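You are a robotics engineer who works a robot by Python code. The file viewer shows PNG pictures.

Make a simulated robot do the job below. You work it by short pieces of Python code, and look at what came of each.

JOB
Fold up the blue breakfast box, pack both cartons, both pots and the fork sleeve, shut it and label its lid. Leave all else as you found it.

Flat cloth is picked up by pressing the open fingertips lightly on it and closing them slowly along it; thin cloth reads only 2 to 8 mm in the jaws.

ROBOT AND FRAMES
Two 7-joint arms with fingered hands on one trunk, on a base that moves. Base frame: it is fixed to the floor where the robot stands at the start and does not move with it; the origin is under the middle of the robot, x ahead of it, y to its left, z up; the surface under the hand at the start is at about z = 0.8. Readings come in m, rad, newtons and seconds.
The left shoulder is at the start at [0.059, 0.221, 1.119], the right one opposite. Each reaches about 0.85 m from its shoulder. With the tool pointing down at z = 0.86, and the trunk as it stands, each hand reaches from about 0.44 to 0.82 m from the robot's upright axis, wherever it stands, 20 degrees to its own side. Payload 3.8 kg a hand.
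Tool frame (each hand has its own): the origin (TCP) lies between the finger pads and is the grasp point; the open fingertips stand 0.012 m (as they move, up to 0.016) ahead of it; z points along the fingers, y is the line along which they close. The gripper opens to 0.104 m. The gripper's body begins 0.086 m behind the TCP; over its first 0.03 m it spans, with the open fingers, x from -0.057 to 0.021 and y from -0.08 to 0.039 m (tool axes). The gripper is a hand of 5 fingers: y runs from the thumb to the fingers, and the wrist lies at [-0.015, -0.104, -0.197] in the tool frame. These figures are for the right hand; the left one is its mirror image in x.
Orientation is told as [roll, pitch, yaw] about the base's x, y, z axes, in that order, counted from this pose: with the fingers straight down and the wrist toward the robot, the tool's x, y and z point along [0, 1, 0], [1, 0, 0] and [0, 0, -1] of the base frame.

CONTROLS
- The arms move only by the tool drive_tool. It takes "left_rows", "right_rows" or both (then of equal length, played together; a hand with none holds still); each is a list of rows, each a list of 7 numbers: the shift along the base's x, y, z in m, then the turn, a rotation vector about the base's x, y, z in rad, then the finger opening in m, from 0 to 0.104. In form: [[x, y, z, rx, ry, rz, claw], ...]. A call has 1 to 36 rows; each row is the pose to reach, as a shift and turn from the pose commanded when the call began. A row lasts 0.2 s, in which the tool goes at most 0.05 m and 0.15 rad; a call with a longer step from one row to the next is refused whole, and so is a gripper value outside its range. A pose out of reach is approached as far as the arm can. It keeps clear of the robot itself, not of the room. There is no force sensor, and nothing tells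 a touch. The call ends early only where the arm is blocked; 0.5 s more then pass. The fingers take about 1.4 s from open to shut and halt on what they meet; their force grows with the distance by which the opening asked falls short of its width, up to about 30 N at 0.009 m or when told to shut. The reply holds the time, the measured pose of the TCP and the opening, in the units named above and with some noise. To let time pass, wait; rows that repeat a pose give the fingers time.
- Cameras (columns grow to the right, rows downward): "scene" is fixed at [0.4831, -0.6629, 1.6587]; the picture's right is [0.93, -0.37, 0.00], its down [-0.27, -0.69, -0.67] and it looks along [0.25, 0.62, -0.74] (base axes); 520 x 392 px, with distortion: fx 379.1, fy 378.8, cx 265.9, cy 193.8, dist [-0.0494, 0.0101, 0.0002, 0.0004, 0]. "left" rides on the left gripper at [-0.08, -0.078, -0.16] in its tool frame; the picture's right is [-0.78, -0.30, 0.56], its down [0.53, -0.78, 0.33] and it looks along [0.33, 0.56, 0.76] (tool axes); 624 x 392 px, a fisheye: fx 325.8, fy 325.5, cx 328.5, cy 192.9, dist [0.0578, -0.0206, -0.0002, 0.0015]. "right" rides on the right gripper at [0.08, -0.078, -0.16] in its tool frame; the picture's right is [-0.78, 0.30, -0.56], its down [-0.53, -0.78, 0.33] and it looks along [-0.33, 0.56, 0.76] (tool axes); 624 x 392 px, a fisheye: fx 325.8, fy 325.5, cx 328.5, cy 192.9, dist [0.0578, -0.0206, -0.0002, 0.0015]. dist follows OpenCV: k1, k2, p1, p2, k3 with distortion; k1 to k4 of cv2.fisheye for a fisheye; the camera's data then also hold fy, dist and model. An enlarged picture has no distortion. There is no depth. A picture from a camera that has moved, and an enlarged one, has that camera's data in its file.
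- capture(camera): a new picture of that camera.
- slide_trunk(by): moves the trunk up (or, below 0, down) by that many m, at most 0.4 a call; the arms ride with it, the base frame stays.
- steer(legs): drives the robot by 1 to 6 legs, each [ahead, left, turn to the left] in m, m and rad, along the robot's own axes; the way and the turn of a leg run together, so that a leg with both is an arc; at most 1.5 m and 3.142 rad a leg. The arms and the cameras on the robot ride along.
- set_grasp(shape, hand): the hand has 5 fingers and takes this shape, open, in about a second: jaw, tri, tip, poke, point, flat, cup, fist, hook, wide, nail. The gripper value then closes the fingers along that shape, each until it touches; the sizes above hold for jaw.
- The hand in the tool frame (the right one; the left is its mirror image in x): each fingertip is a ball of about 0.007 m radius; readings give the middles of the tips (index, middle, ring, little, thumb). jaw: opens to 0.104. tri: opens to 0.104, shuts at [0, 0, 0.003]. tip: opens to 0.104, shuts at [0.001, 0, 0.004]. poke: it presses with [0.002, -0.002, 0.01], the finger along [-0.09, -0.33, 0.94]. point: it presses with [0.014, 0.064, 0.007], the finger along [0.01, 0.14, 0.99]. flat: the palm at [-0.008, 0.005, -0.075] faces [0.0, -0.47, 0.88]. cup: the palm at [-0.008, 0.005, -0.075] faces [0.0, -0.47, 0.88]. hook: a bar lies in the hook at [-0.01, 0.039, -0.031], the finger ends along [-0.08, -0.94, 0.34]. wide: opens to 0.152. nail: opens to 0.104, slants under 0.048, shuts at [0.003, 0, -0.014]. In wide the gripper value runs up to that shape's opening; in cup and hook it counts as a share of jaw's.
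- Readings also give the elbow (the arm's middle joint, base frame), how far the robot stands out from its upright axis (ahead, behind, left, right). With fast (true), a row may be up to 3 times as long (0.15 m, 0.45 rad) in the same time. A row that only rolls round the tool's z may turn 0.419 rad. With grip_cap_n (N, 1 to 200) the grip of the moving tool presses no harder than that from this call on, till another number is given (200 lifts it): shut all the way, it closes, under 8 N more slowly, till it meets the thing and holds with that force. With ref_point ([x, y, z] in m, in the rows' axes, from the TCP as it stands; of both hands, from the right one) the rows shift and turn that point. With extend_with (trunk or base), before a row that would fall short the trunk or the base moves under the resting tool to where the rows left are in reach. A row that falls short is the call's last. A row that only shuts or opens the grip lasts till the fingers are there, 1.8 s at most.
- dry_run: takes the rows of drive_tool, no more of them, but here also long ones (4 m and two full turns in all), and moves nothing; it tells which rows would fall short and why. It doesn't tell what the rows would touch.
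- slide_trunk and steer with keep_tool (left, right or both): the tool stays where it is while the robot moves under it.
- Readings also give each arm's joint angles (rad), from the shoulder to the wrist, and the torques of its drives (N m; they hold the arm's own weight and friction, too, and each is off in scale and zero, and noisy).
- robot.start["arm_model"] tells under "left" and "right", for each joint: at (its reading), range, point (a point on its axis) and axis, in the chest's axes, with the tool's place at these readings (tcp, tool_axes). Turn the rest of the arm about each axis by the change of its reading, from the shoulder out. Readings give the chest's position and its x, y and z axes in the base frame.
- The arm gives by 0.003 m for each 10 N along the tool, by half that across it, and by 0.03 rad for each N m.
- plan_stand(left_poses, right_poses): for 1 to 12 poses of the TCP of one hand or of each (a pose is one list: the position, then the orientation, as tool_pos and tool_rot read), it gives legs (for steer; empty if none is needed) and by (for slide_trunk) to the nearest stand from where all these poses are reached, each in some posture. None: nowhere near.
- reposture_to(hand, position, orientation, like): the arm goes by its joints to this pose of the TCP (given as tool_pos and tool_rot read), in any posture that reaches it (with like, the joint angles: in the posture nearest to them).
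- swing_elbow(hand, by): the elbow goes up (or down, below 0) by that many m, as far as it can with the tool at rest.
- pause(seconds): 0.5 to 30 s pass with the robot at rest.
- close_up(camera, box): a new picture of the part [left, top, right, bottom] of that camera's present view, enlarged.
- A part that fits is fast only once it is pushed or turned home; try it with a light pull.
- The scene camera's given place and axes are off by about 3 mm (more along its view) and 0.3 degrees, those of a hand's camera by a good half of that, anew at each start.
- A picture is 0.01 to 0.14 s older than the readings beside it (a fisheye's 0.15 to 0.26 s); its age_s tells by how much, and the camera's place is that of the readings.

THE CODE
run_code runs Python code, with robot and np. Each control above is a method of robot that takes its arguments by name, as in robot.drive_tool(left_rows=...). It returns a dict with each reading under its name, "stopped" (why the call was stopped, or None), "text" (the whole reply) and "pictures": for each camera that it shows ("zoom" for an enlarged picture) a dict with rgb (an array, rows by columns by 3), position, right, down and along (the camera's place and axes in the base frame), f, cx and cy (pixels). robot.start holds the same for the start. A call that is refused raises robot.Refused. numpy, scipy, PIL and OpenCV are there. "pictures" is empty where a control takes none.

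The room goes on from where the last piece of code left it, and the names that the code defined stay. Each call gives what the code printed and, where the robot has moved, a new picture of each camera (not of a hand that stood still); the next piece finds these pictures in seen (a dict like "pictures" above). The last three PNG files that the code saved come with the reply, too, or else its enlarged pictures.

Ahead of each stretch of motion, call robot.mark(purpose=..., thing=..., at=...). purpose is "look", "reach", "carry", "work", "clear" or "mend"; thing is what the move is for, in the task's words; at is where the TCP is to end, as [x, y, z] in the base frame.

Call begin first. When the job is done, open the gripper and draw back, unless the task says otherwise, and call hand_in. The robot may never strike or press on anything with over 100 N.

Request:
begin()

```text
The code runs in /workdir/runs/start0.
t: 0.0
left_tool_pos: [0.5202, 0.262, 0.9529]
left_tool_rot: [-0.001, -0.001, 0.001]
left_finger_gap: 0.1033
left_shape: jaw
left_fingertips: [[-0.0069, 0.0578, 0.003], [0.0111, 0.0592, 0.0038], [0.0281, 0.0598, -0.0007], [0.0429, 0.0566, -0.0187], [-0.0004, -0.0588, 0.002]]
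left_joint angles: [0.67, 0.417, -0.021, 2.096, 0.433, -1.895, 0.234]
left_joint torques: [8.31, 1.62, 3.14, 3.65, -0.25, 0.75, -0.15]
left_elbow: [0.2138, 0.3382, 0.9001]
right_tool_pos: [0.493, -0.1591, 0.9375]
right_tool_rot: [0.0, 0.0, -0.001]
right_finger_gap: 0.1034
right_shape: jaw
right_fingertips: [[0.0063, 0.0578, 0.0041], [-0.0106, 0.0595, 0.0035], [-0.0276, 0.0587, -0.0004], [-0.0428, 0.0573, -0.0193], [-0.0005, -0.059, 0.002]]
right_joint angles: [0.637, 0.222, -0.239, 2.21, 0.182, -1.97, 0.351]
right_joint torques: [12.62, -0.19, 2.17, 4.1, -0.17, 0.52, -0.03]
right_elbow: [0.212, -0.2787, 0.8764]
trunk travel left (down, up): [-0.2, 0.256]
robot x, y, heading: [0.0001, 0.0043, 0.001]
stands out: [0.596, 0.316, 0.406, 0.337]
chest position: [0.0201, 0.0004, 1.1265]
chest axes: [[0.9851, 0.0, -0.1722], [0.0, 1.0, 0.0], [0.1722, 0.0, 0.9851]]
at 0 s; pictures: scene, right, left
```

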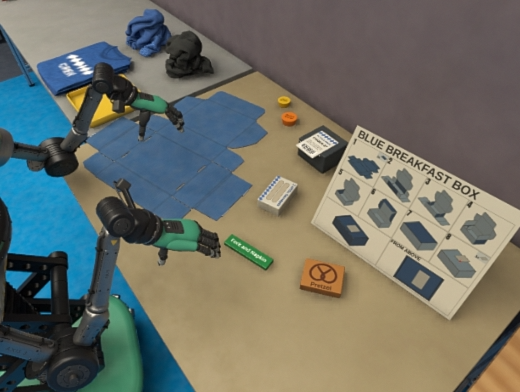

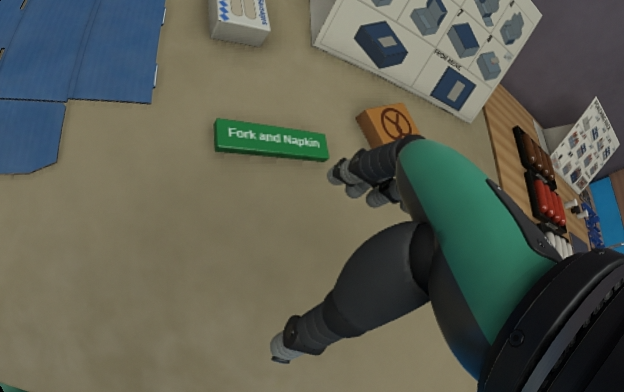

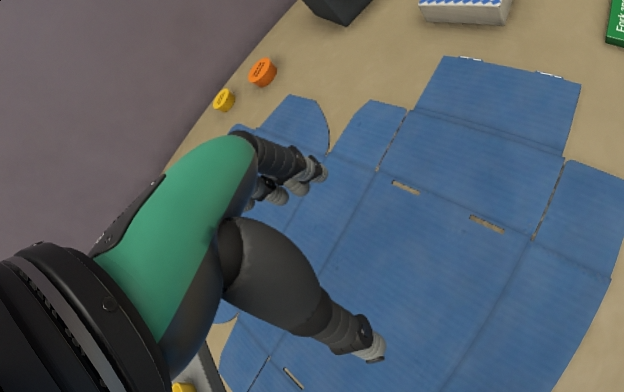

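```python
import numpy as np, cv2
from PIL import Image
print(robot.start.keys())
for k,v in robot.start['pictures'].items():
    print(k,{a:b for a,b in v.items() if a!='rgb'}, v['rgb'].shape)
r=robot.close_up(camera='scene',box=[305,115,520,325])
print(r['text'])
r=robot.close_up(camera='scene',box=[70,75,290,235])
r=robot.close_up(camera='scene',box=[205,85,365,305])
print(robot.start['arm_model'])
```

```text
dict_keys(['stopped', 'text', 't', 'left_tool_pos', 'left_tool_rot', 'left_finger_gap', 'left_shape', 'left_fingertips', 'left_joint angles', 'left_joint torques', 'left_elbow', 'right_tool_pos', 'right_tool_rot', 'right_finger_gap', 'right_shape', 'right_fingertips', 'right_joint angles', 'right_joint torques', 'right_elbow', 'trunk travel left (down, up)', 'robot x, y, heading', 'stands out', 'chest position', 'chest axes', 'pictures', 'arm_model'])
scene {'position': array([ 0.4831, -0.6629,  1.6587]), 'right': array([ 0.9301, -0.3673,  0.    ]), 'down': array([-0.2728, -0.6906, -0.6698]), 'along': array([ 0.246 ,  0.623 , -0.7425]), 'f': 379.1, 'cx': 265.9, 'cy': 193.8, 'fy': 378.8, 'dist': array([-0.0494,  0.0101,  0.0002,  0.0004,  0.    ]), 'model': 'radial', 'age_s': 0.04} (392, 520, 3)
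right {'position': array([ 0.4143, -0.0814,  1.0967]), 'right': array([ 0.2958, -0.7772,  0.5553]), 'down': array([-0.7771, -0.534 , -0.3334]), 'along': array([ 0.5557, -0.3329, -0.7619]), 'f': 325.8, 'cx': 328.5, 'cy': 192.9, 'fy': 325.5, 'dist': array([ 0.0578, -0.0206, -0.0002,  0.0015]), 'model': 'fisheye', 'age_s': 0.248} (392, 624, 3)
left {'position': array([0.4429, 0.1812, 1.1113]), 'right': array([-0.2941, -0.7762, -0.5577]), 'down': array([-0.7774,  0.5337, -0.3329]), 'along': array([ 0.556 ,  0.3357, -0.7604]), 'f': 325.8, 'cx': 328.5, 'cy': 192.9, 'fy': 325.5, 'dist': array([ 0.0578, -0.0206, -0.0002,  0.0015]), 'model': 'fisheye', 'age_s': 0.196} (392, 624, 3)
1.82 times; it has an f, cx and cy of its own
{'left': {'at': [0.66986, 0.41644, -0.02077, 2.09666, 0.43197, -1.89525, 0.23353], 'range': [[-1.15192, 2.96706], [-0.40143, 2.56563], [-2.56563, 2.56563], [0.03491, 2.51327], [-2.86234, 2.86234], [-2.00713, 2.00713], [-3.00197, 3.00197]], 'point': [[0.0397, 0.152, 0.0002], [0.0397, 0.2211, 0.0002], [0.0894, 0.2565, -0.0626], [0.2289, 0.3386, -0.1909], [0.2968, 0.3257, -0.1066], [0.3853, 0.2767, 0.0922], [0.4255, 0.2767, 0.0546]], 'axis': [[0.0, -1.0, 0.0], [0.7838, 0.0, 0.6211], [-0.568, -0.4045, 0.7168], [0.2349, -0.9143, -0.3298], [-0.3971, 0.2195, -0.8912], [-0.1581, -0.9728, -0.1691], [-0.7304, 0.0, 0.6831]], 'slides': [False, False, False, False, False, False, False], 'tcp': [0.5222, 0.2617, -0.0842], 'tool_axes': [[0.0, 1.0, 0.0], [0.9851, 0.0, 0.1722], [0.1722, 0.0, -0.9851]]}, 'right': {'at': [0.63739, 0.22113, -0.23998, 2.20871, 0.18204, -1.97117, 0.35133], 'range': [[-1.15192, 2.96706], [-0.40143, 2.56563], [-2.56563, 2.56563], [0.03491, 2.51327], [-2.86234, 2.86234], [-2.00713, 2.00713], [-3.00197, 3.00197]], 'point': [[0.0397, -0.1521, 0.0002],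 [0.0397, -0.2211, 0.0002], [0.0906, -0.2403, -0.0685], [0.2333, -0.2783, -0.2129], [0.2935, -0.2462, -0.1278], [0.3617, -0.1755, 0.0724], [0.4019, -0.1755, 0.0348]], 'axis': [[0.0, -1.0, 0.0], [-0.8035, 0.0, -0.5953], [0.5808, -0.2193, -0.7839], [0.0642, -0.9477, 0.3126], [0.306, 0.3169, 0.8978], [0.235, -0.9389, 0.2513], [0.7303, 0.0, -0.6831]], 'slides': [False, False, False, False, False, False, False], 'tcp': [0.4986, -0.1605, -0.1039], 'tool_axes': [[0.0001, 1.0, 0.0001], [0.9851, -0.0001, 0.1721], [0.1721, 0.0, -0.9851]]}}
at 0 s; pictures: 002_zoom.png, 003_zoom.png, 004_zoom.png
```

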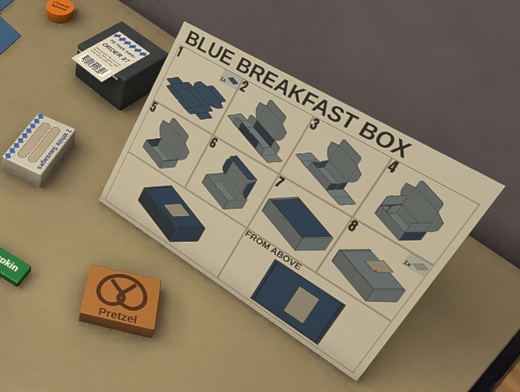

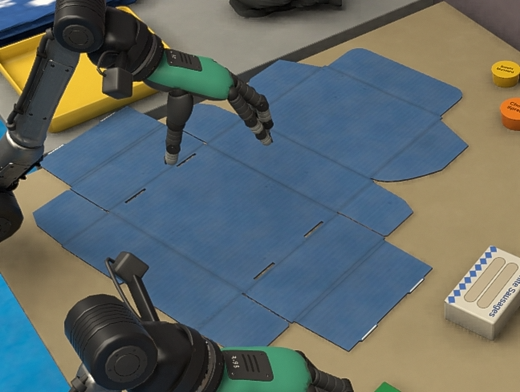

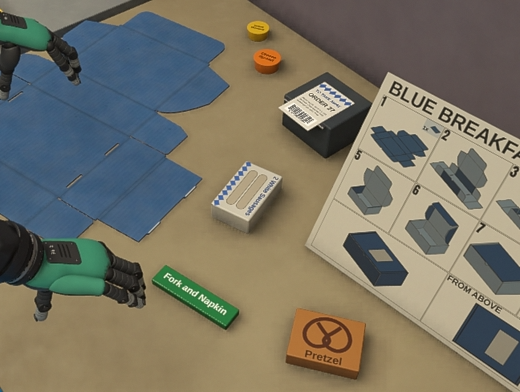

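```python
import os
print(os.listdir('.'))
def zoom(cam,box,name=None,scale=2):
    r=robot.close_up(camera=cam,box=box)
    p=r['pictures']['zoom']
    if name:
        Image.fromarray(p['rgb']).resize((p['rgb'].shape[1]*scale,p['rgb'].shape[0]*scale),Image.LANCZOS).save(name)
    return p
z1=zoom('scene',[335,140,425,210],'a1.png')
z2=zoom('scene',[405,170,505,250],'a2.png')
z3=zoom('scene',[320,195,480,315],'a3.png')
print({a:b for a,b in z1.items() if a!='rgb'})
```

```text
['now.json', '.link', '.new', '.mark', '.shown', 'printed.txt', 'pics']
{'position': array([ 0.4831, -0.6629,  1.6587]), 'right': array([ 0.9301, -0.3673,  0.    ]), 'down': array([-0.2728, -0.6906, -0.6698]), 'along': array([ 0.246 ,  0.623 , -0.7425]), 'f': 2101.8, 'cx': -376.9, 'cy': 301.1, 'age_s': 0.04}
at 0 s; pictures: a1.png, a2.png, a3.png
```

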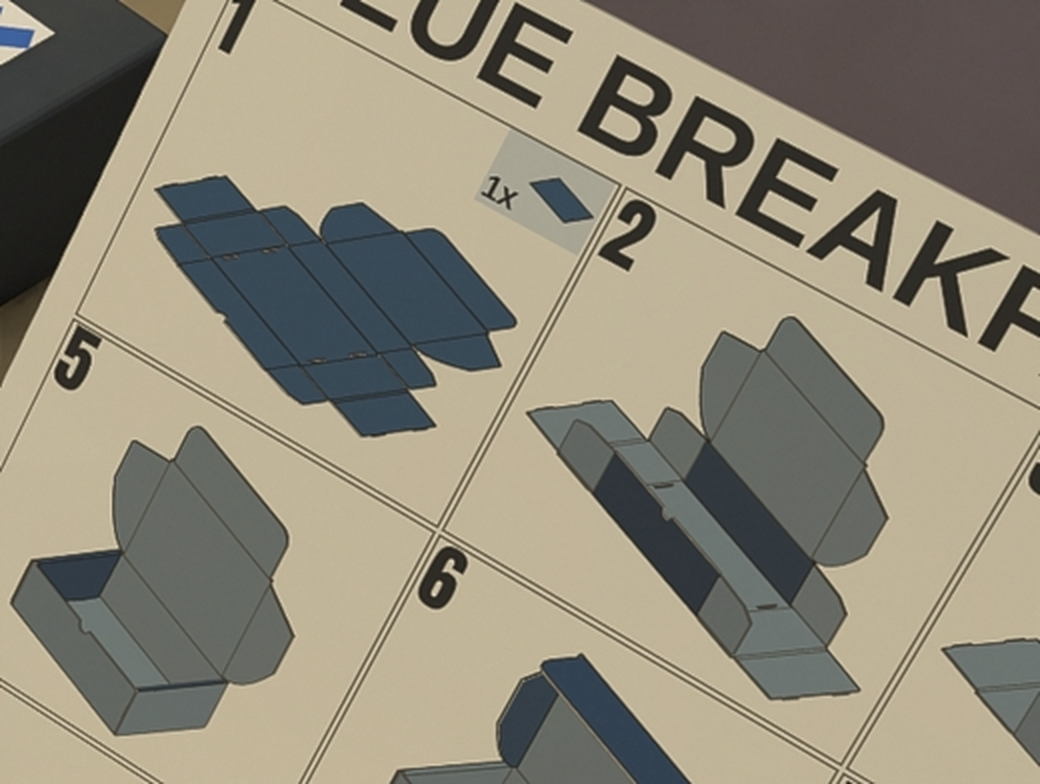

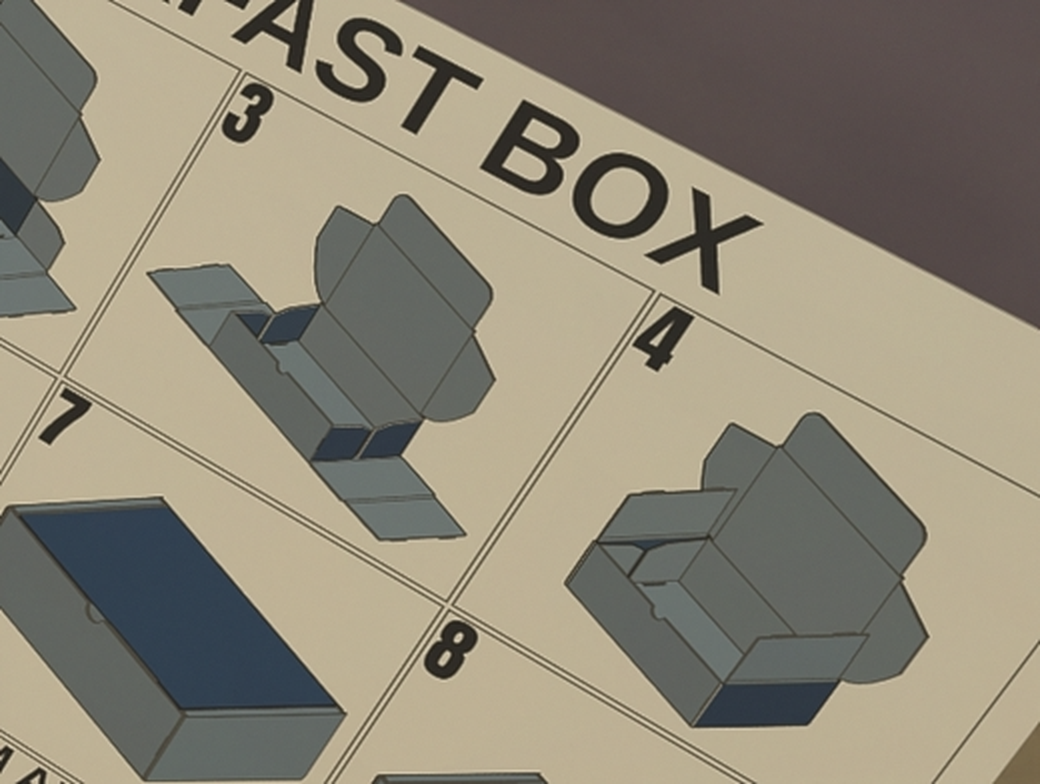

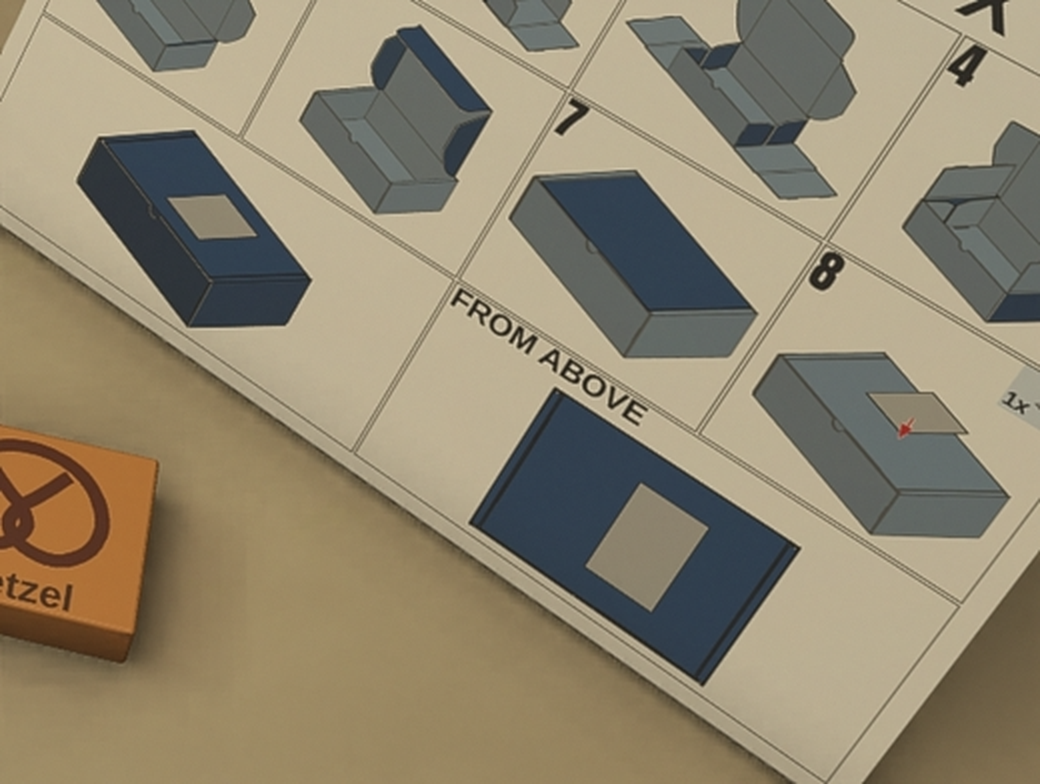

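```python
from scipy.spatial.transform import Rotation as Rot
def proj(p,X):
    X=np.atleast_2d(np.asarray(X,float)); d=X-p['position']
    x=d@p['right']; y=d@p['down']; z=d@p['along']
    a=x/z;b=y/z
    f=p['f']; fy=p.get('fy',f)
    m=p.get('model')
    if m=='radial':
        k1,k2,p1,p2,k3=p['dist']; r2=a*a+b*b; g=1+k1*r2+k2*r2*r2+k3*r2**3
        a,b=a*g+2*p1*a*b+p2*(r2+2*a*a), b*g+p1*(r2+2*b*b)+2*p2*a*b
    elif m=='fisheye':
        k=p['dist']; r=np.hypot(x,y); th=np.arctan2(r,z); td=th*(1+k[0]*th**2+k[1]*th**4+k[2]*th**6+k[3]*th**8)
        a=x/np.maximum(r,1e-9)*td; b=y/np.maximum(r,1e-9)*td
    uv=np.stack([f*a+p['cx'],fy*b+p['cy']],1)
    if m!='fisheye': uv[z<=0]=-1e4
    return uv
def ray(p,u,v):
    f=p['f']; fy=p.get('fy',f); m=p.get('model')
    a=(u-p['cx'])/f; b=(v-p['cy'])/fy
    if m=='radial':
        q=cv2.undistortPoints(np.array([[[a,b]]],float),np.eye(3),np.array(p['dist']))[0,0]; d=np.array([q[0],q[1],1])
    elif m=='fisheye':
        k=p['dist']; td=np.hypot(a,b); th=td
        for _ in range(30): th=td/(1+k[0]*th**2+k[1]*th**4+k[2]*th**6+k[3]*th**8)
        d=np.array([a/max(td,1e-9)*np.sin(th),b/max(td,1e-9)*np.sin(th),np.cos(th)])
    else: d=np.array([a,b,1])
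    d=d[0]*p['right']+d[1]*p['down']+d[2]*p['along']
    return d/np.linalg.norm(d)
def hit(p,u,v,z):
    d=ray(p,u,v); return p['position']+d*(z-p['position'][2])/d[2]
def tri(obs):
    A=np.zeros((3,3));b=np.zeros(3)
    for p,u,v in obs:
        d=ray(p,u,v); M=np.eye(3)-np.outer(d,d); A+=M; b+=M@p['position']
    X=np.linalg.solve(A,b)
    res=[np.linalg.norm(np.cross(X-p['position'],ray(p,u,v))) for p,u,v in obs]
    return X,np.round(res,4)
def ortho(ps,xr,yr,z,res=0.0006,grid=0.05,name=None):
    # picture: up = +x, left = +y
    xs=np.arange(xr[1],xr[0],-res); ys=np.arange(yr[1],yr[0],-res)
    XX,YY=np.meshgrid(xs,ys,indexing='ij'); P=np.stack([XX.ravel(),YY.ravel(),np.full(XX.size,z)],1)
    out=np.zeros(XX.shape+(3,),np.uint8)
    for p in ps:
        uv=proj(p,P).astype(np.float32); h,w=p['rgb'].shape[:2]
        mx=uv[:,0].reshape(XX.shape); my=uv[:,1].reshape(XX.shape)
        im=cv2.remap(np.ascontiguousarray(p['rgb']),mx,my,cv2.INTER_CUBIC)
        ok=(mx>1)&(mx<w-2)&(my>1)&(my<h-2); out[ok]=im[ok]
    if grid:
        ov=out.copy()
        for x in np.arange(np.ceil(xr[0]/grid)*grid,xr[1],grid):
            r=int(round((xr[1]-x)/res)); cv2.line(ov,(0,r),(out.shape[1],r),(255,255,255),1)
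        for y in np.arange(np.ceil(yr[0]/grid)*grid,yr[1],grid):
            c=int(round((yr[1]-y)/res)); cv2.line(ov,(c,0),(c,out.shape[0]),(255,255,255),1)
        out=cv2.addWeighted(ov,0.25,out,0.75,0)
        for x in np.arange(np.ceil(xr[0]/grid)*grid,xr[1],grid):
            r=int(round((xr[1]-x)/res)); cv2.putText(out,'%.2f'%x,(0,r-2),0,0.4,(255,255,0),1)
        for y in np.arange(np.ceil(yr[0]/grid)*grid,yr[1],grid):
            c=int(round((yr[1]-y)/res)); cv2.putText(out,'%.2f'%y,(c+2,12),0,0.4,(255,255,0),1)
    if name: Image.fromarray(out).save(name)
    return out
S0=robot.start['pictures']
tiles=[]
for l in range(70,370,75):
    for t in range(70,310,56):
        tiles.append(zoom('scene',[l,t,l+88,t+66]))
o=ortho([S0['scene']]+tiles,(0.3,1.0),(-0.45,0.6),0.8,res=0.0008,name='o1.png')
o=ortho([S0['scene']]+tiles,(0.32,0.92),(-0.05,0.55),0.8,res=0.0005,name='o2.png')
o=ortho([S0['left']],(0.32,0.92),(-0.05,0.55),0.8,res=0.0005,name='o3.png')
```

```text
at 0 s; pictures: o1.png, o2.png, o3.png
```

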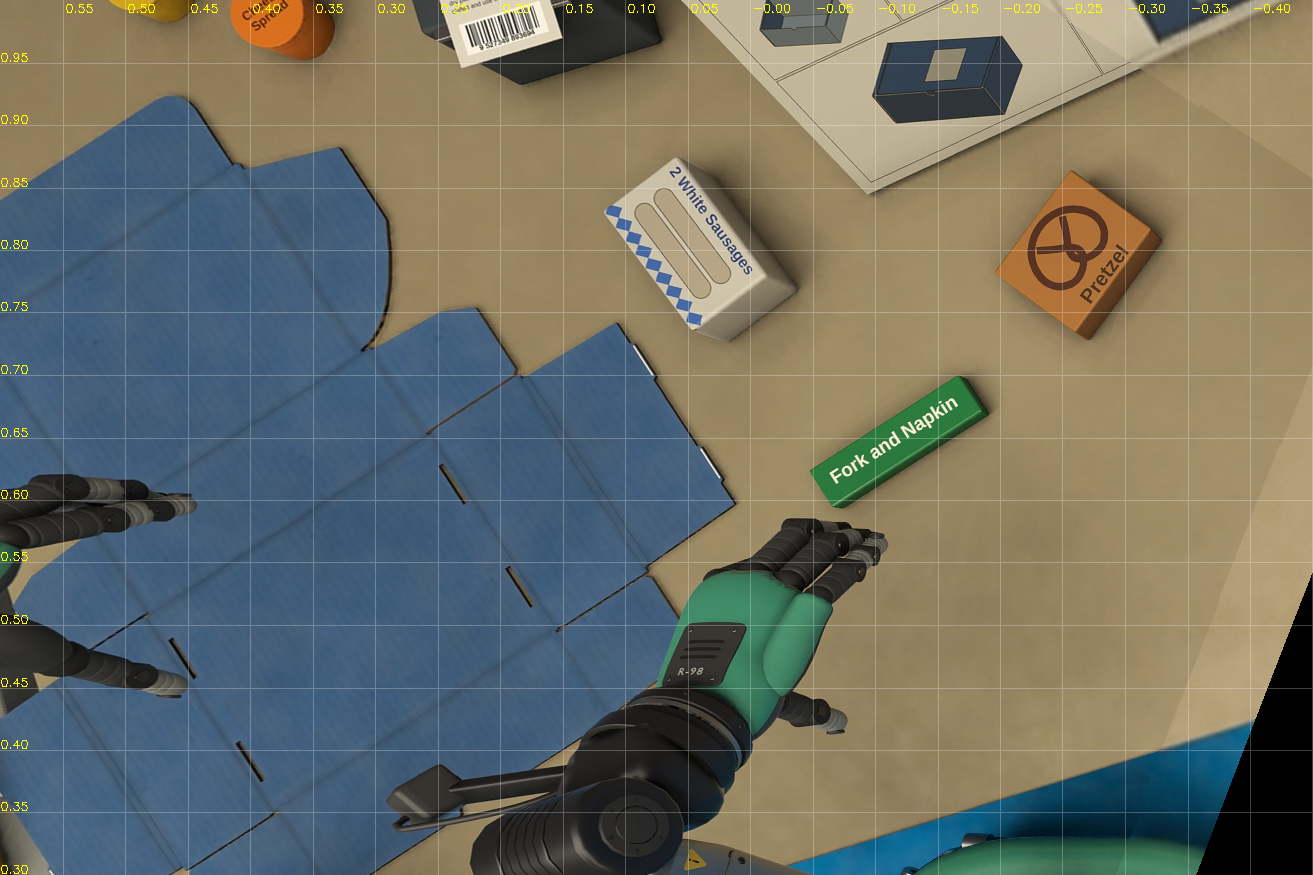

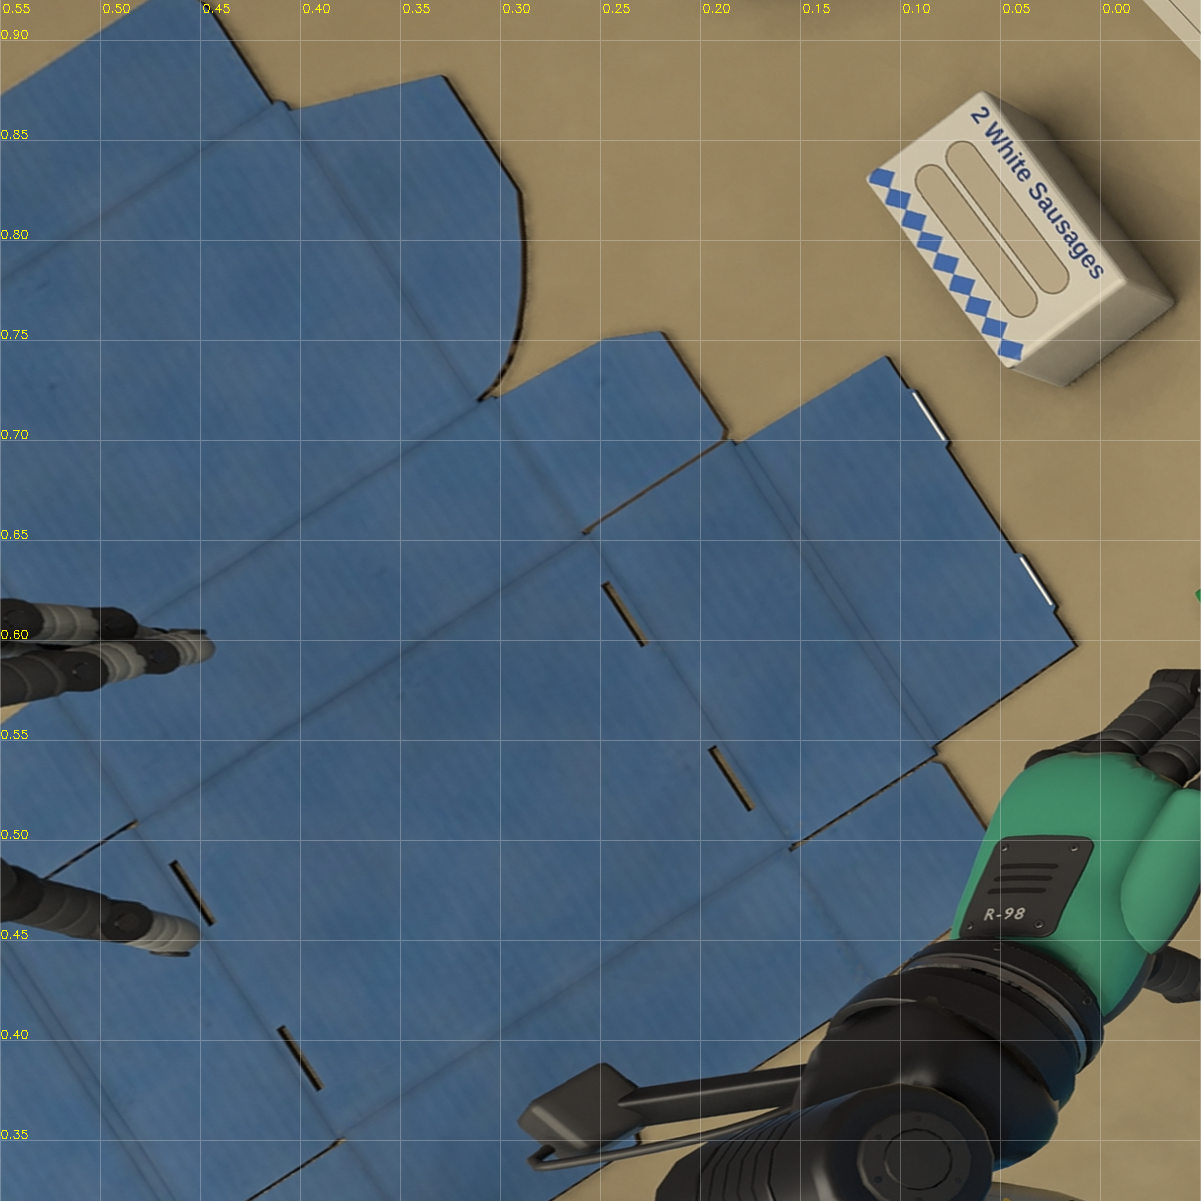

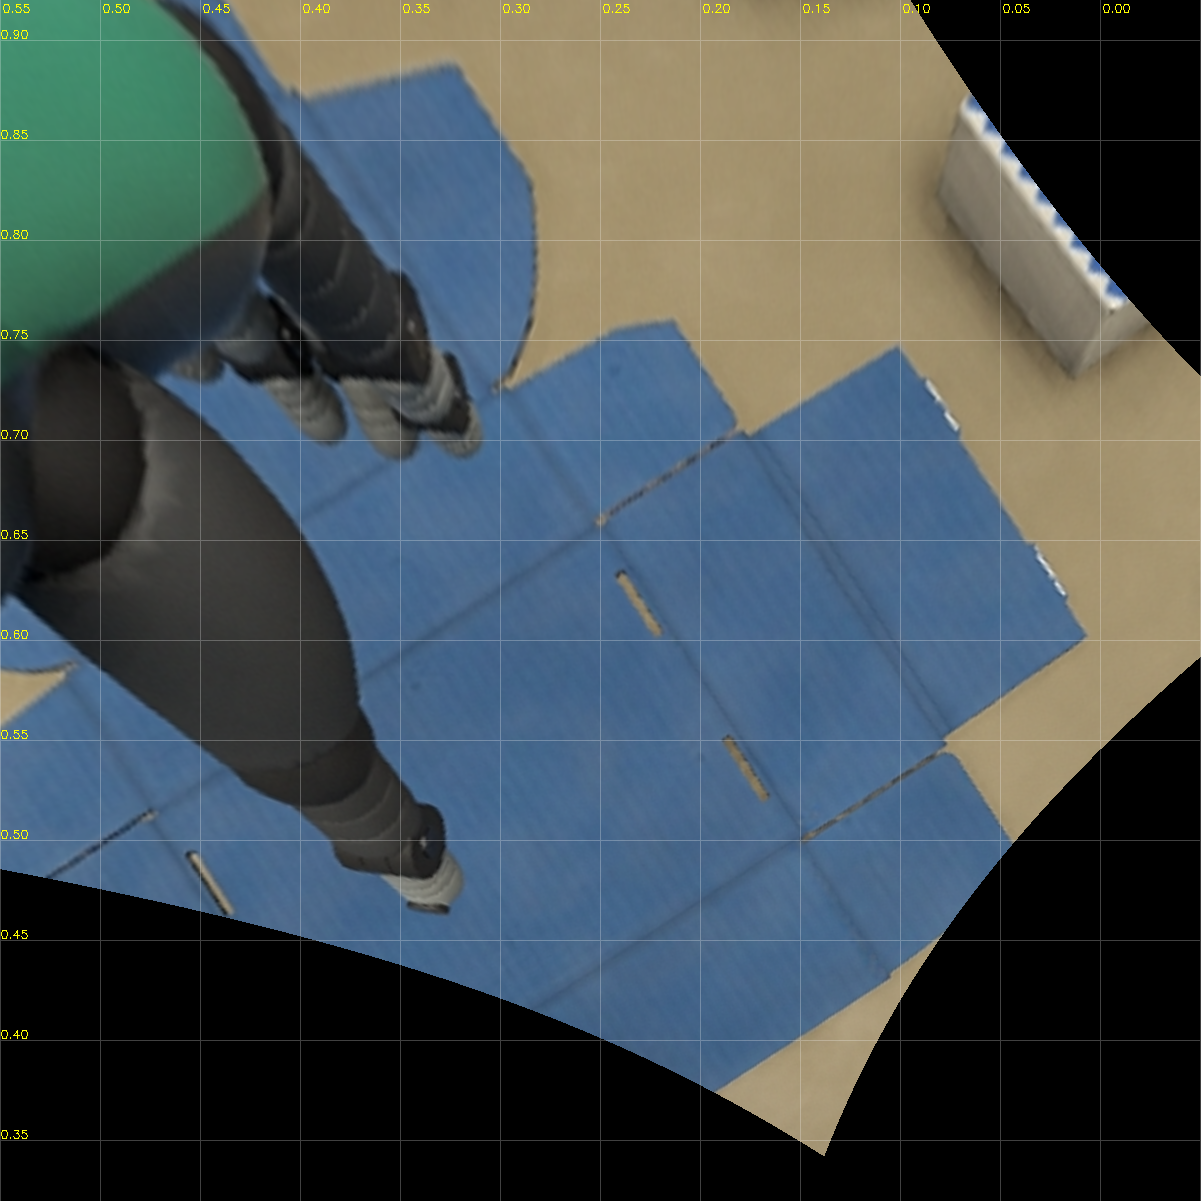

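```python
tiles2=[]
for l in range(40,130,75):
    for t in range(60,240,56):
        tiles2.append(zoom('scene',[l,t,l+88,t+66]))
o=ortho([S0['scene']]+tiles+tiles2,(0.1,1.15),(-0.45,0.85),0.8,res=0.001,name='o1.png')
zl=[zoom('left',[l,t,l+156,t+98]) for l in (290,400,468) for t in (40,120,200)]+[zoom('left',[200,290,356,388])]
o=ortho([S0['left']]+zl,(0.40,0.92),(-0.05,0.55),0.8,res=0.0005,name='o2.png')
zr=[zoom('right',[l,t,l+156,t+98]) for l in (0,120,240) for t in (0,80)]
o=ortho([S0['right']]+zr,(0.35,0.95),(-0.4,0.25),0.8,res=0.0005,name='o3.png')
```

```text
at 0 s; pictures: o1.png, o2.png, o3.png
```

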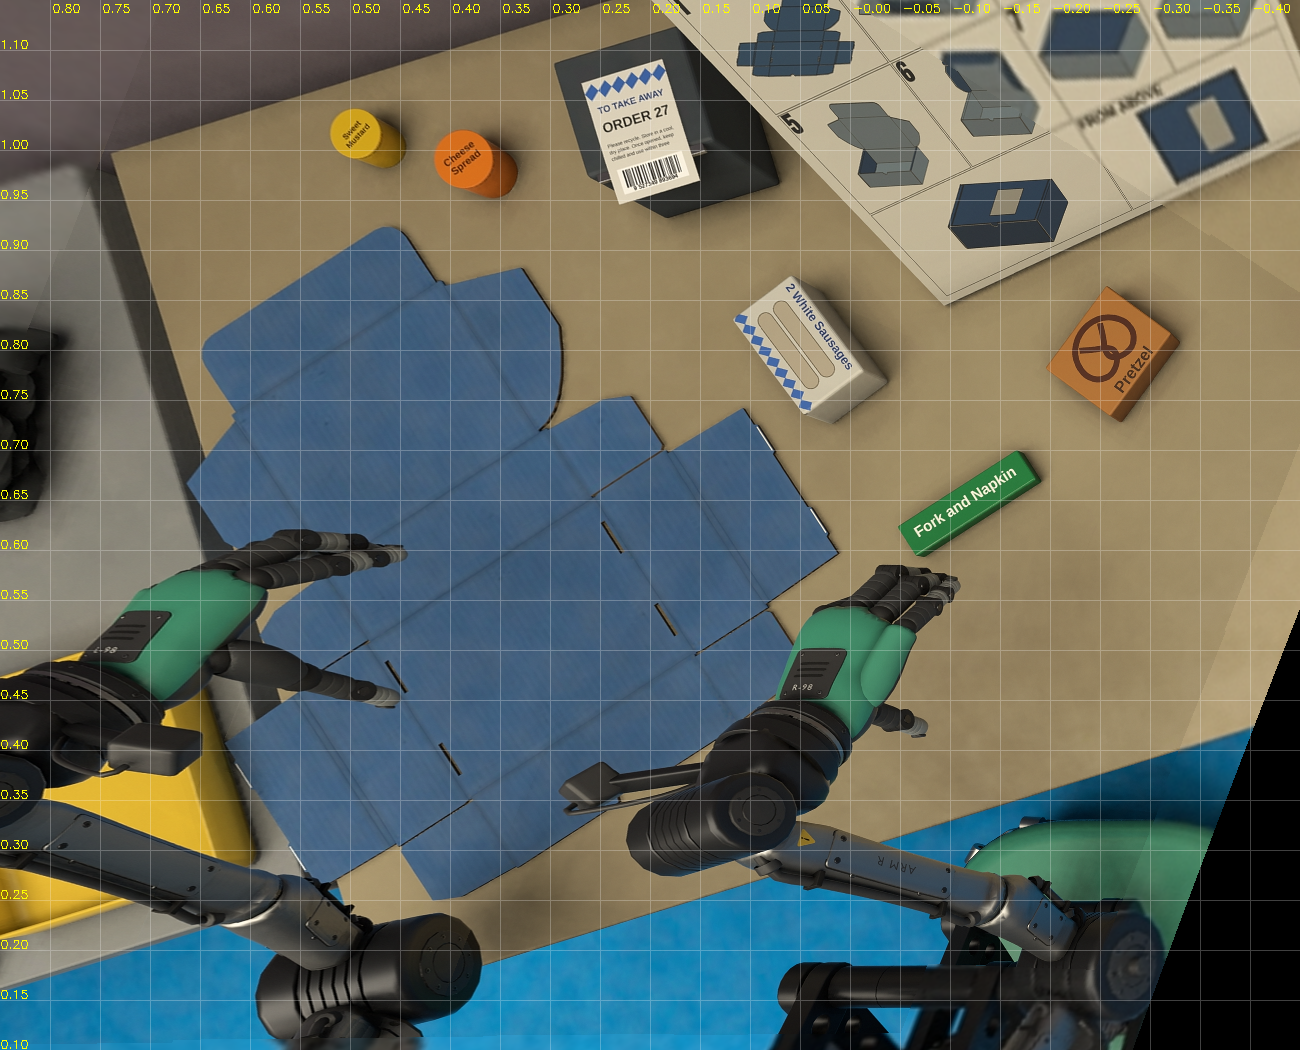

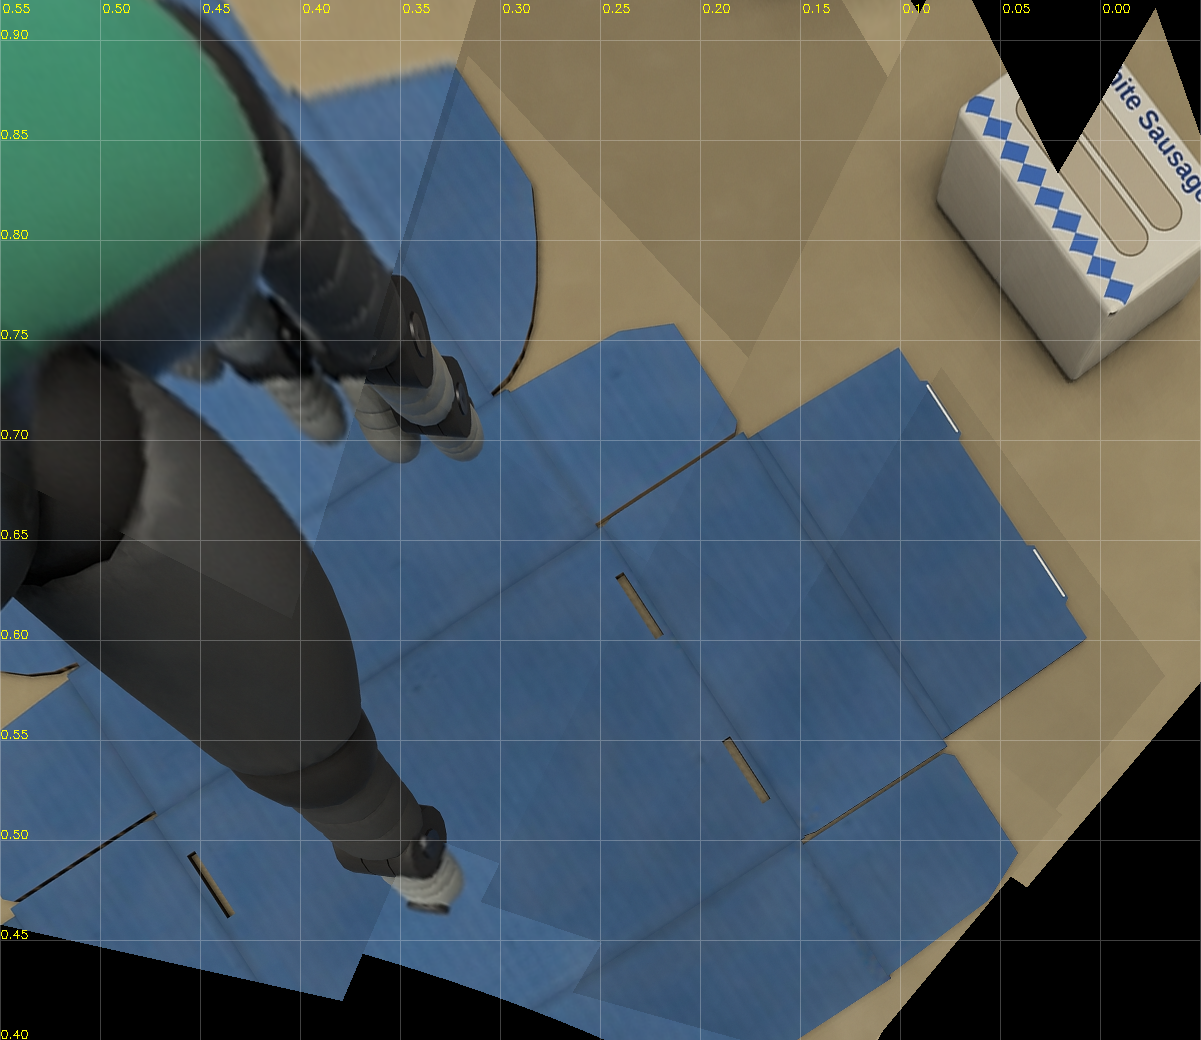

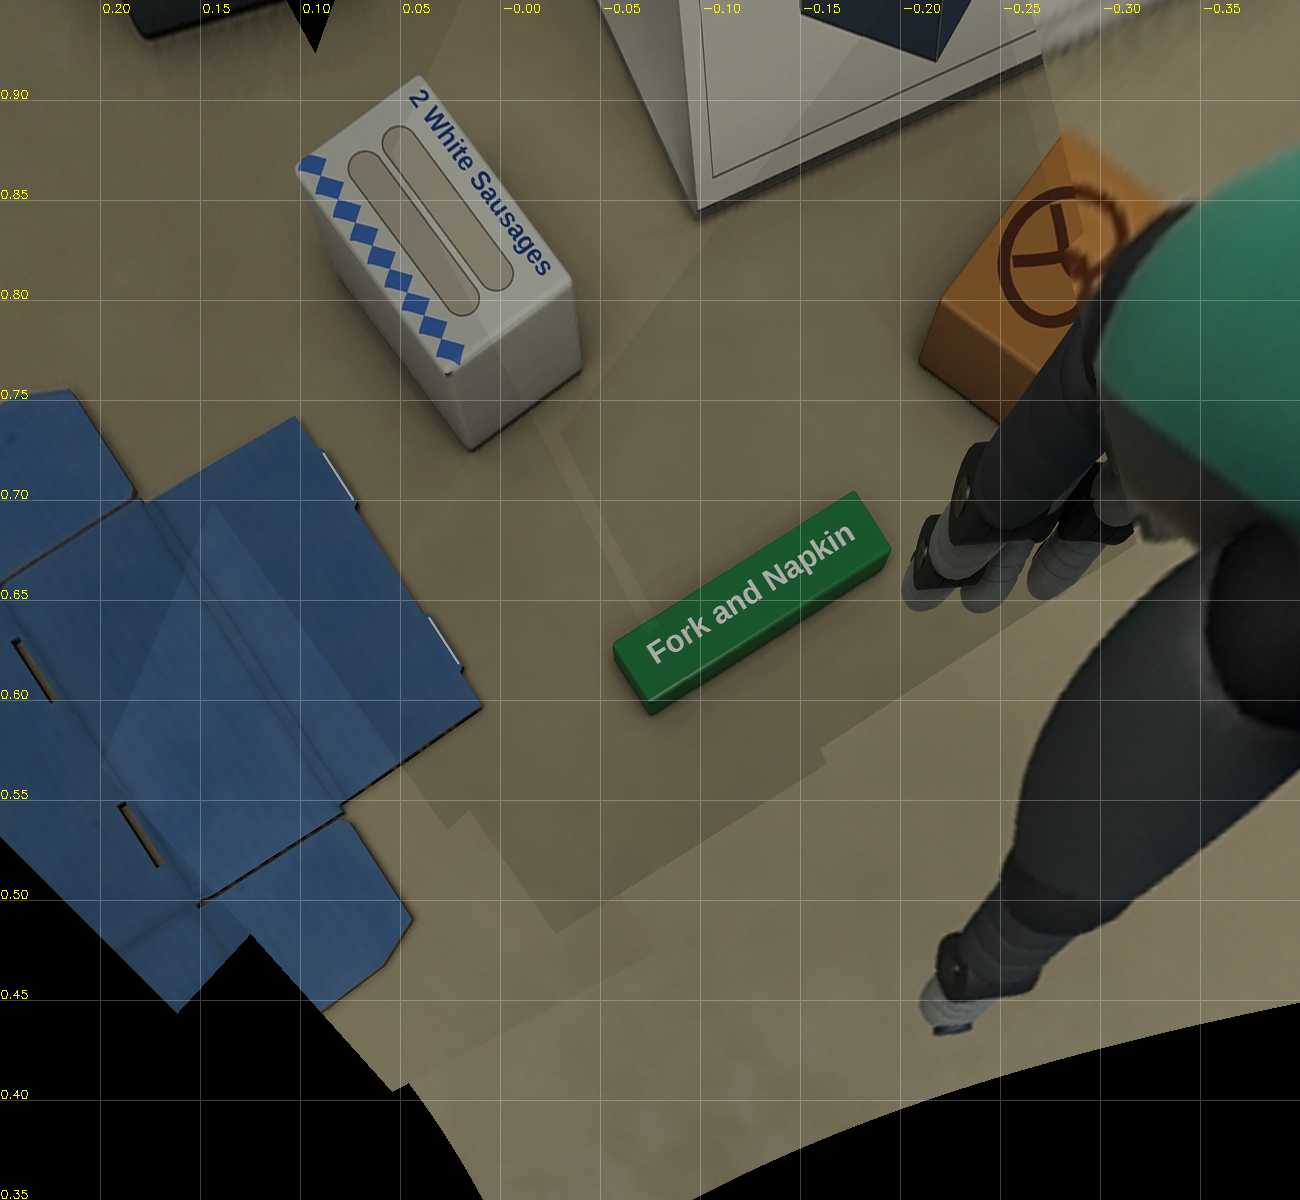

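```python
def tri_w(obs):
    A=np.zeros((3,3));b=np.zeros(3);ds=[]
    for c,P in obs:
        d=np.array(P)-c; d/=np.linalg.norm(d); M=np.eye(3)-np.outer(d,d); A+=M; b+=M@c; ds.append(d)
    X=np.linalg.solve(A,b)
    return X.round(4),[round(float(np.linalg.norm(np.cross(X-c,d))),4) for (c,P),d in zip(obs,ds)]
cs,cl,cr=[S0[k]['position'] for k in ('scene','left','right')]
sc=lambda c,r:(cs,[0.92-r*.0005,0.55-c*.0005,0.8])
le=lambda c,r:(cl,[0.92-r*.0005,0.55-c*.0005,0.8])
ri=lambda c,r:(cr,[0.95-r*.0005,0.25-c*.0005,0.8])
pts={'inner near':[sc(1077,646),le(1086,638),ri(482,707)],'inner far':[sc(887,356),le(898,348),ri(295,417)],
'slit nr':[sc(791,849),le(802,841),ri(199,906)],'slit fr':[sc(584,532),le(597,525)],'slit fl':[sc(136,823),le(155,815)],'dust':[sc(443,76),le(455,65)],
'saus top':[sc(1010,368),le(1111,314),ri(449,374)],'saus top2':[sc(867,179),le(961,106),ri(296,168)],'saus top3':[sc(984,92),ri(419,74)],'saus top4':[sc(1127,279),ri(571,279)],'saus bot':[sc(1066,387),le(1071,382),ri(471,451)]}
for k,v in pts.items(): 
    print(k,tri_w(v), [np.round(x[1],4)[:2] for x in v])
    if len(v)==3: print('    hands only',tri_w(v[1:]))
```

```text
inner near (array([0.5971, 0.0089, 0.8028]), [0.0006, 0.0023, 0.002]) [array([0.597 , 0.0115]), array([0.601, 0.007]), array([0.5965, 0.009 ])]
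    hands only (array([0.598 , 0.0086, 0.8015]), [0.002, 0.002])
inner far (array([0.7407, 0.1021, 0.8034]), [0.001, 0.0014, 0.0021]) [array([0.742 , 0.1065]), array([0.746, 0.101]), array([0.7415, 0.1025])]
    hands only (array([0.742 , 0.1019, 0.8018]), [0.0017, 0.0017])
slit nr (array([0.4967, 0.1491, 0.8041]), [0.0017, 0.002, 0.0016]) [array([0.4955, 0.1545]), array([0.4995, 0.149 ]), array([0.497 , 0.1505])]
    hands only (array([0.4979, 0.1493, 0.8016]), [0.0013, 0.0013])
slit fr (array([0.6524, 0.2499, 0.8075]), [0.0001, 0.0001]) [array([0.654, 0.258]), array([0.6575, 0.2515])]
slit fl (array([0.5076, 0.4515, 0.8227]), [0.0002, 0.0002]) [array([0.5085, 0.482 ]), array([0.5125, 0.4725])]
dust (array([0.8784, 0.3198, 0.8069]), [0.0005, 0.0005]) [array([0.882 , 0.3285]), array([0.8875, 0.3225])]
saus top (array([0.7258, 0.0152, 0.8342]), [0.0013, 0.0015, 0.0024]) [array([0.736, 0.045]), array([ 0.763 , -0.0055]), array([0.763 , 0.0255])]
    hands only (array([0.7282, 0.0144, 0.8317]), [0.0016, 0.0016])
saus top2 (array([0.8159, 0.0825, 0.8356]), [0.0013, 0.0016, 0.0025]) [array([0.8305, 0.1165]), array([0.867 , 0.0695]), array([0.866, 0.102])]
    hands only (array([0.8186, 0.0822, 0.8333]), [0.0018, 0.0018])
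saus top3 (array([0.8578, 0.0278, 0.8339]), [0.0013, 0.0013]) [array([0.874, 0.058]), array([0.913 , 0.0405])]
saus top4 (array([ 0.7684, -0.0396,  0.8327]), [0.0012, 0.0012]) [array([ 0.7805, -0.0135]), array([ 0.8105, -0.0355])]
saus bot (array([0.7261, 0.0154, 0.8009]), [0.0007, 0.0015, 0.0019]) [array([0.7265, 0.017 ]), array([0.729 , 0.0145]), array([0.7245, 0.0145])]
    hands only (array([0.7275, 0.0149, 0.7993]), [0.0016, 0.0016])
at 0 s; pictures: none, as the robot has not moved
```

```python
class Fr:
    def __init__(s,c,ang,z=0.8):
        s.c=np.array([c[0],c[1],z]); s.a=ang; s.R=Rot.from_euler('z',ang).as_matrix()
    def w(s,p): return np.asarray(p,float)@s.R.T+s.c
    def b(s,p): return (np.asarray(p,float)-s.c)@s.R
def orthoB(ps,F,ur,vr,h,res=0.0006,grid=0.05,name=None,gain=1.0):
    xs=np.arange(ur[1],ur[0],-res); ys=np.arange(vr[1],vr[0],-res)
    XX,YY=np.meshgrid(xs,ys,indexing='ij'); P=F.w(np.stack([XX.ravel(),YY.ravel(),np.full(XX.size,h)],1))
    out=np.zeros(XX.shape+(3,),np.uint8)
    for p in ps:
        uv=proj(p,P).astype(np.float32); hh,w=p['rgb'].shape[:2]
        mx=uv[:,0].reshape(XX.shape); my=uv[:,1].reshape(XX.shape)
        im=cv2.remap(np.ascontiguousarray(p['rgb']),mx,my,cv2.INTER_CUBIC)
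        ok=(mx>1)&(mx<w-2)&(my>1)&(my<hh-2); out[ok]=im[ok]
    out=np.clip(out*gain,0,255).astype(np.uint8)
    if grid:
        ov=out.copy()
        for x in np.arange(np.ceil(ur[0]/grid)*grid,ur[1],grid):
            r=int(round((ur[1]-x)/res)); cv2.line(ov,(0,r),(out.shape[1],r),(255,255,255),1)
        for y in np.arange(np.ceil(vr[0]/grid)*grid,vr[1],grid):
            c=int(round((vr[1]-y)/res)); cv2.line(ov,(c,0),(c,out.shape[0]),(255,255,255),1)
        out=cv2.addWeighted(ov,0.2,out,0.8,0)
        for x in np.arange(np.ceil(ur[0]/grid)*grid,ur[1],grid):
            r=int(round((ur[1]-x)/res)); cv2.putText(out,'%.2f'%x,(0,r-2),0,0.4,(255,255,0),1)
        for y in np.arange(np.ceil(vr[0]/grid)*grid,vr[1],grid):
            c=int(round((vr[1]-y)/res)); cv2.putText(out,'%.2f'%y,(c+2,12),0,0.4,(255,255,0),1)
    if name: Image.fromarray(out).save(name)
    return out
F=Fr((0.503,0.313),np.radians(33.0))
o=orthoB([S0['scene']]+tiles+tiles2,F,(-0.25,0.5),(-0.35,0.35),0.003,res=0.0005,name='o1.png',gain=1.3)
o=orthoB([S0['left']]+zl,F,(-0.2,0.4),(-0.35,0.25),0.003,res=0.0005,name='o2.png',gain=1.3)
z=zoom('scene',[285,115,355,180],'a3.png')
```

```text
at 0 s; pictures: o1.png, o2.png, a3.png
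```

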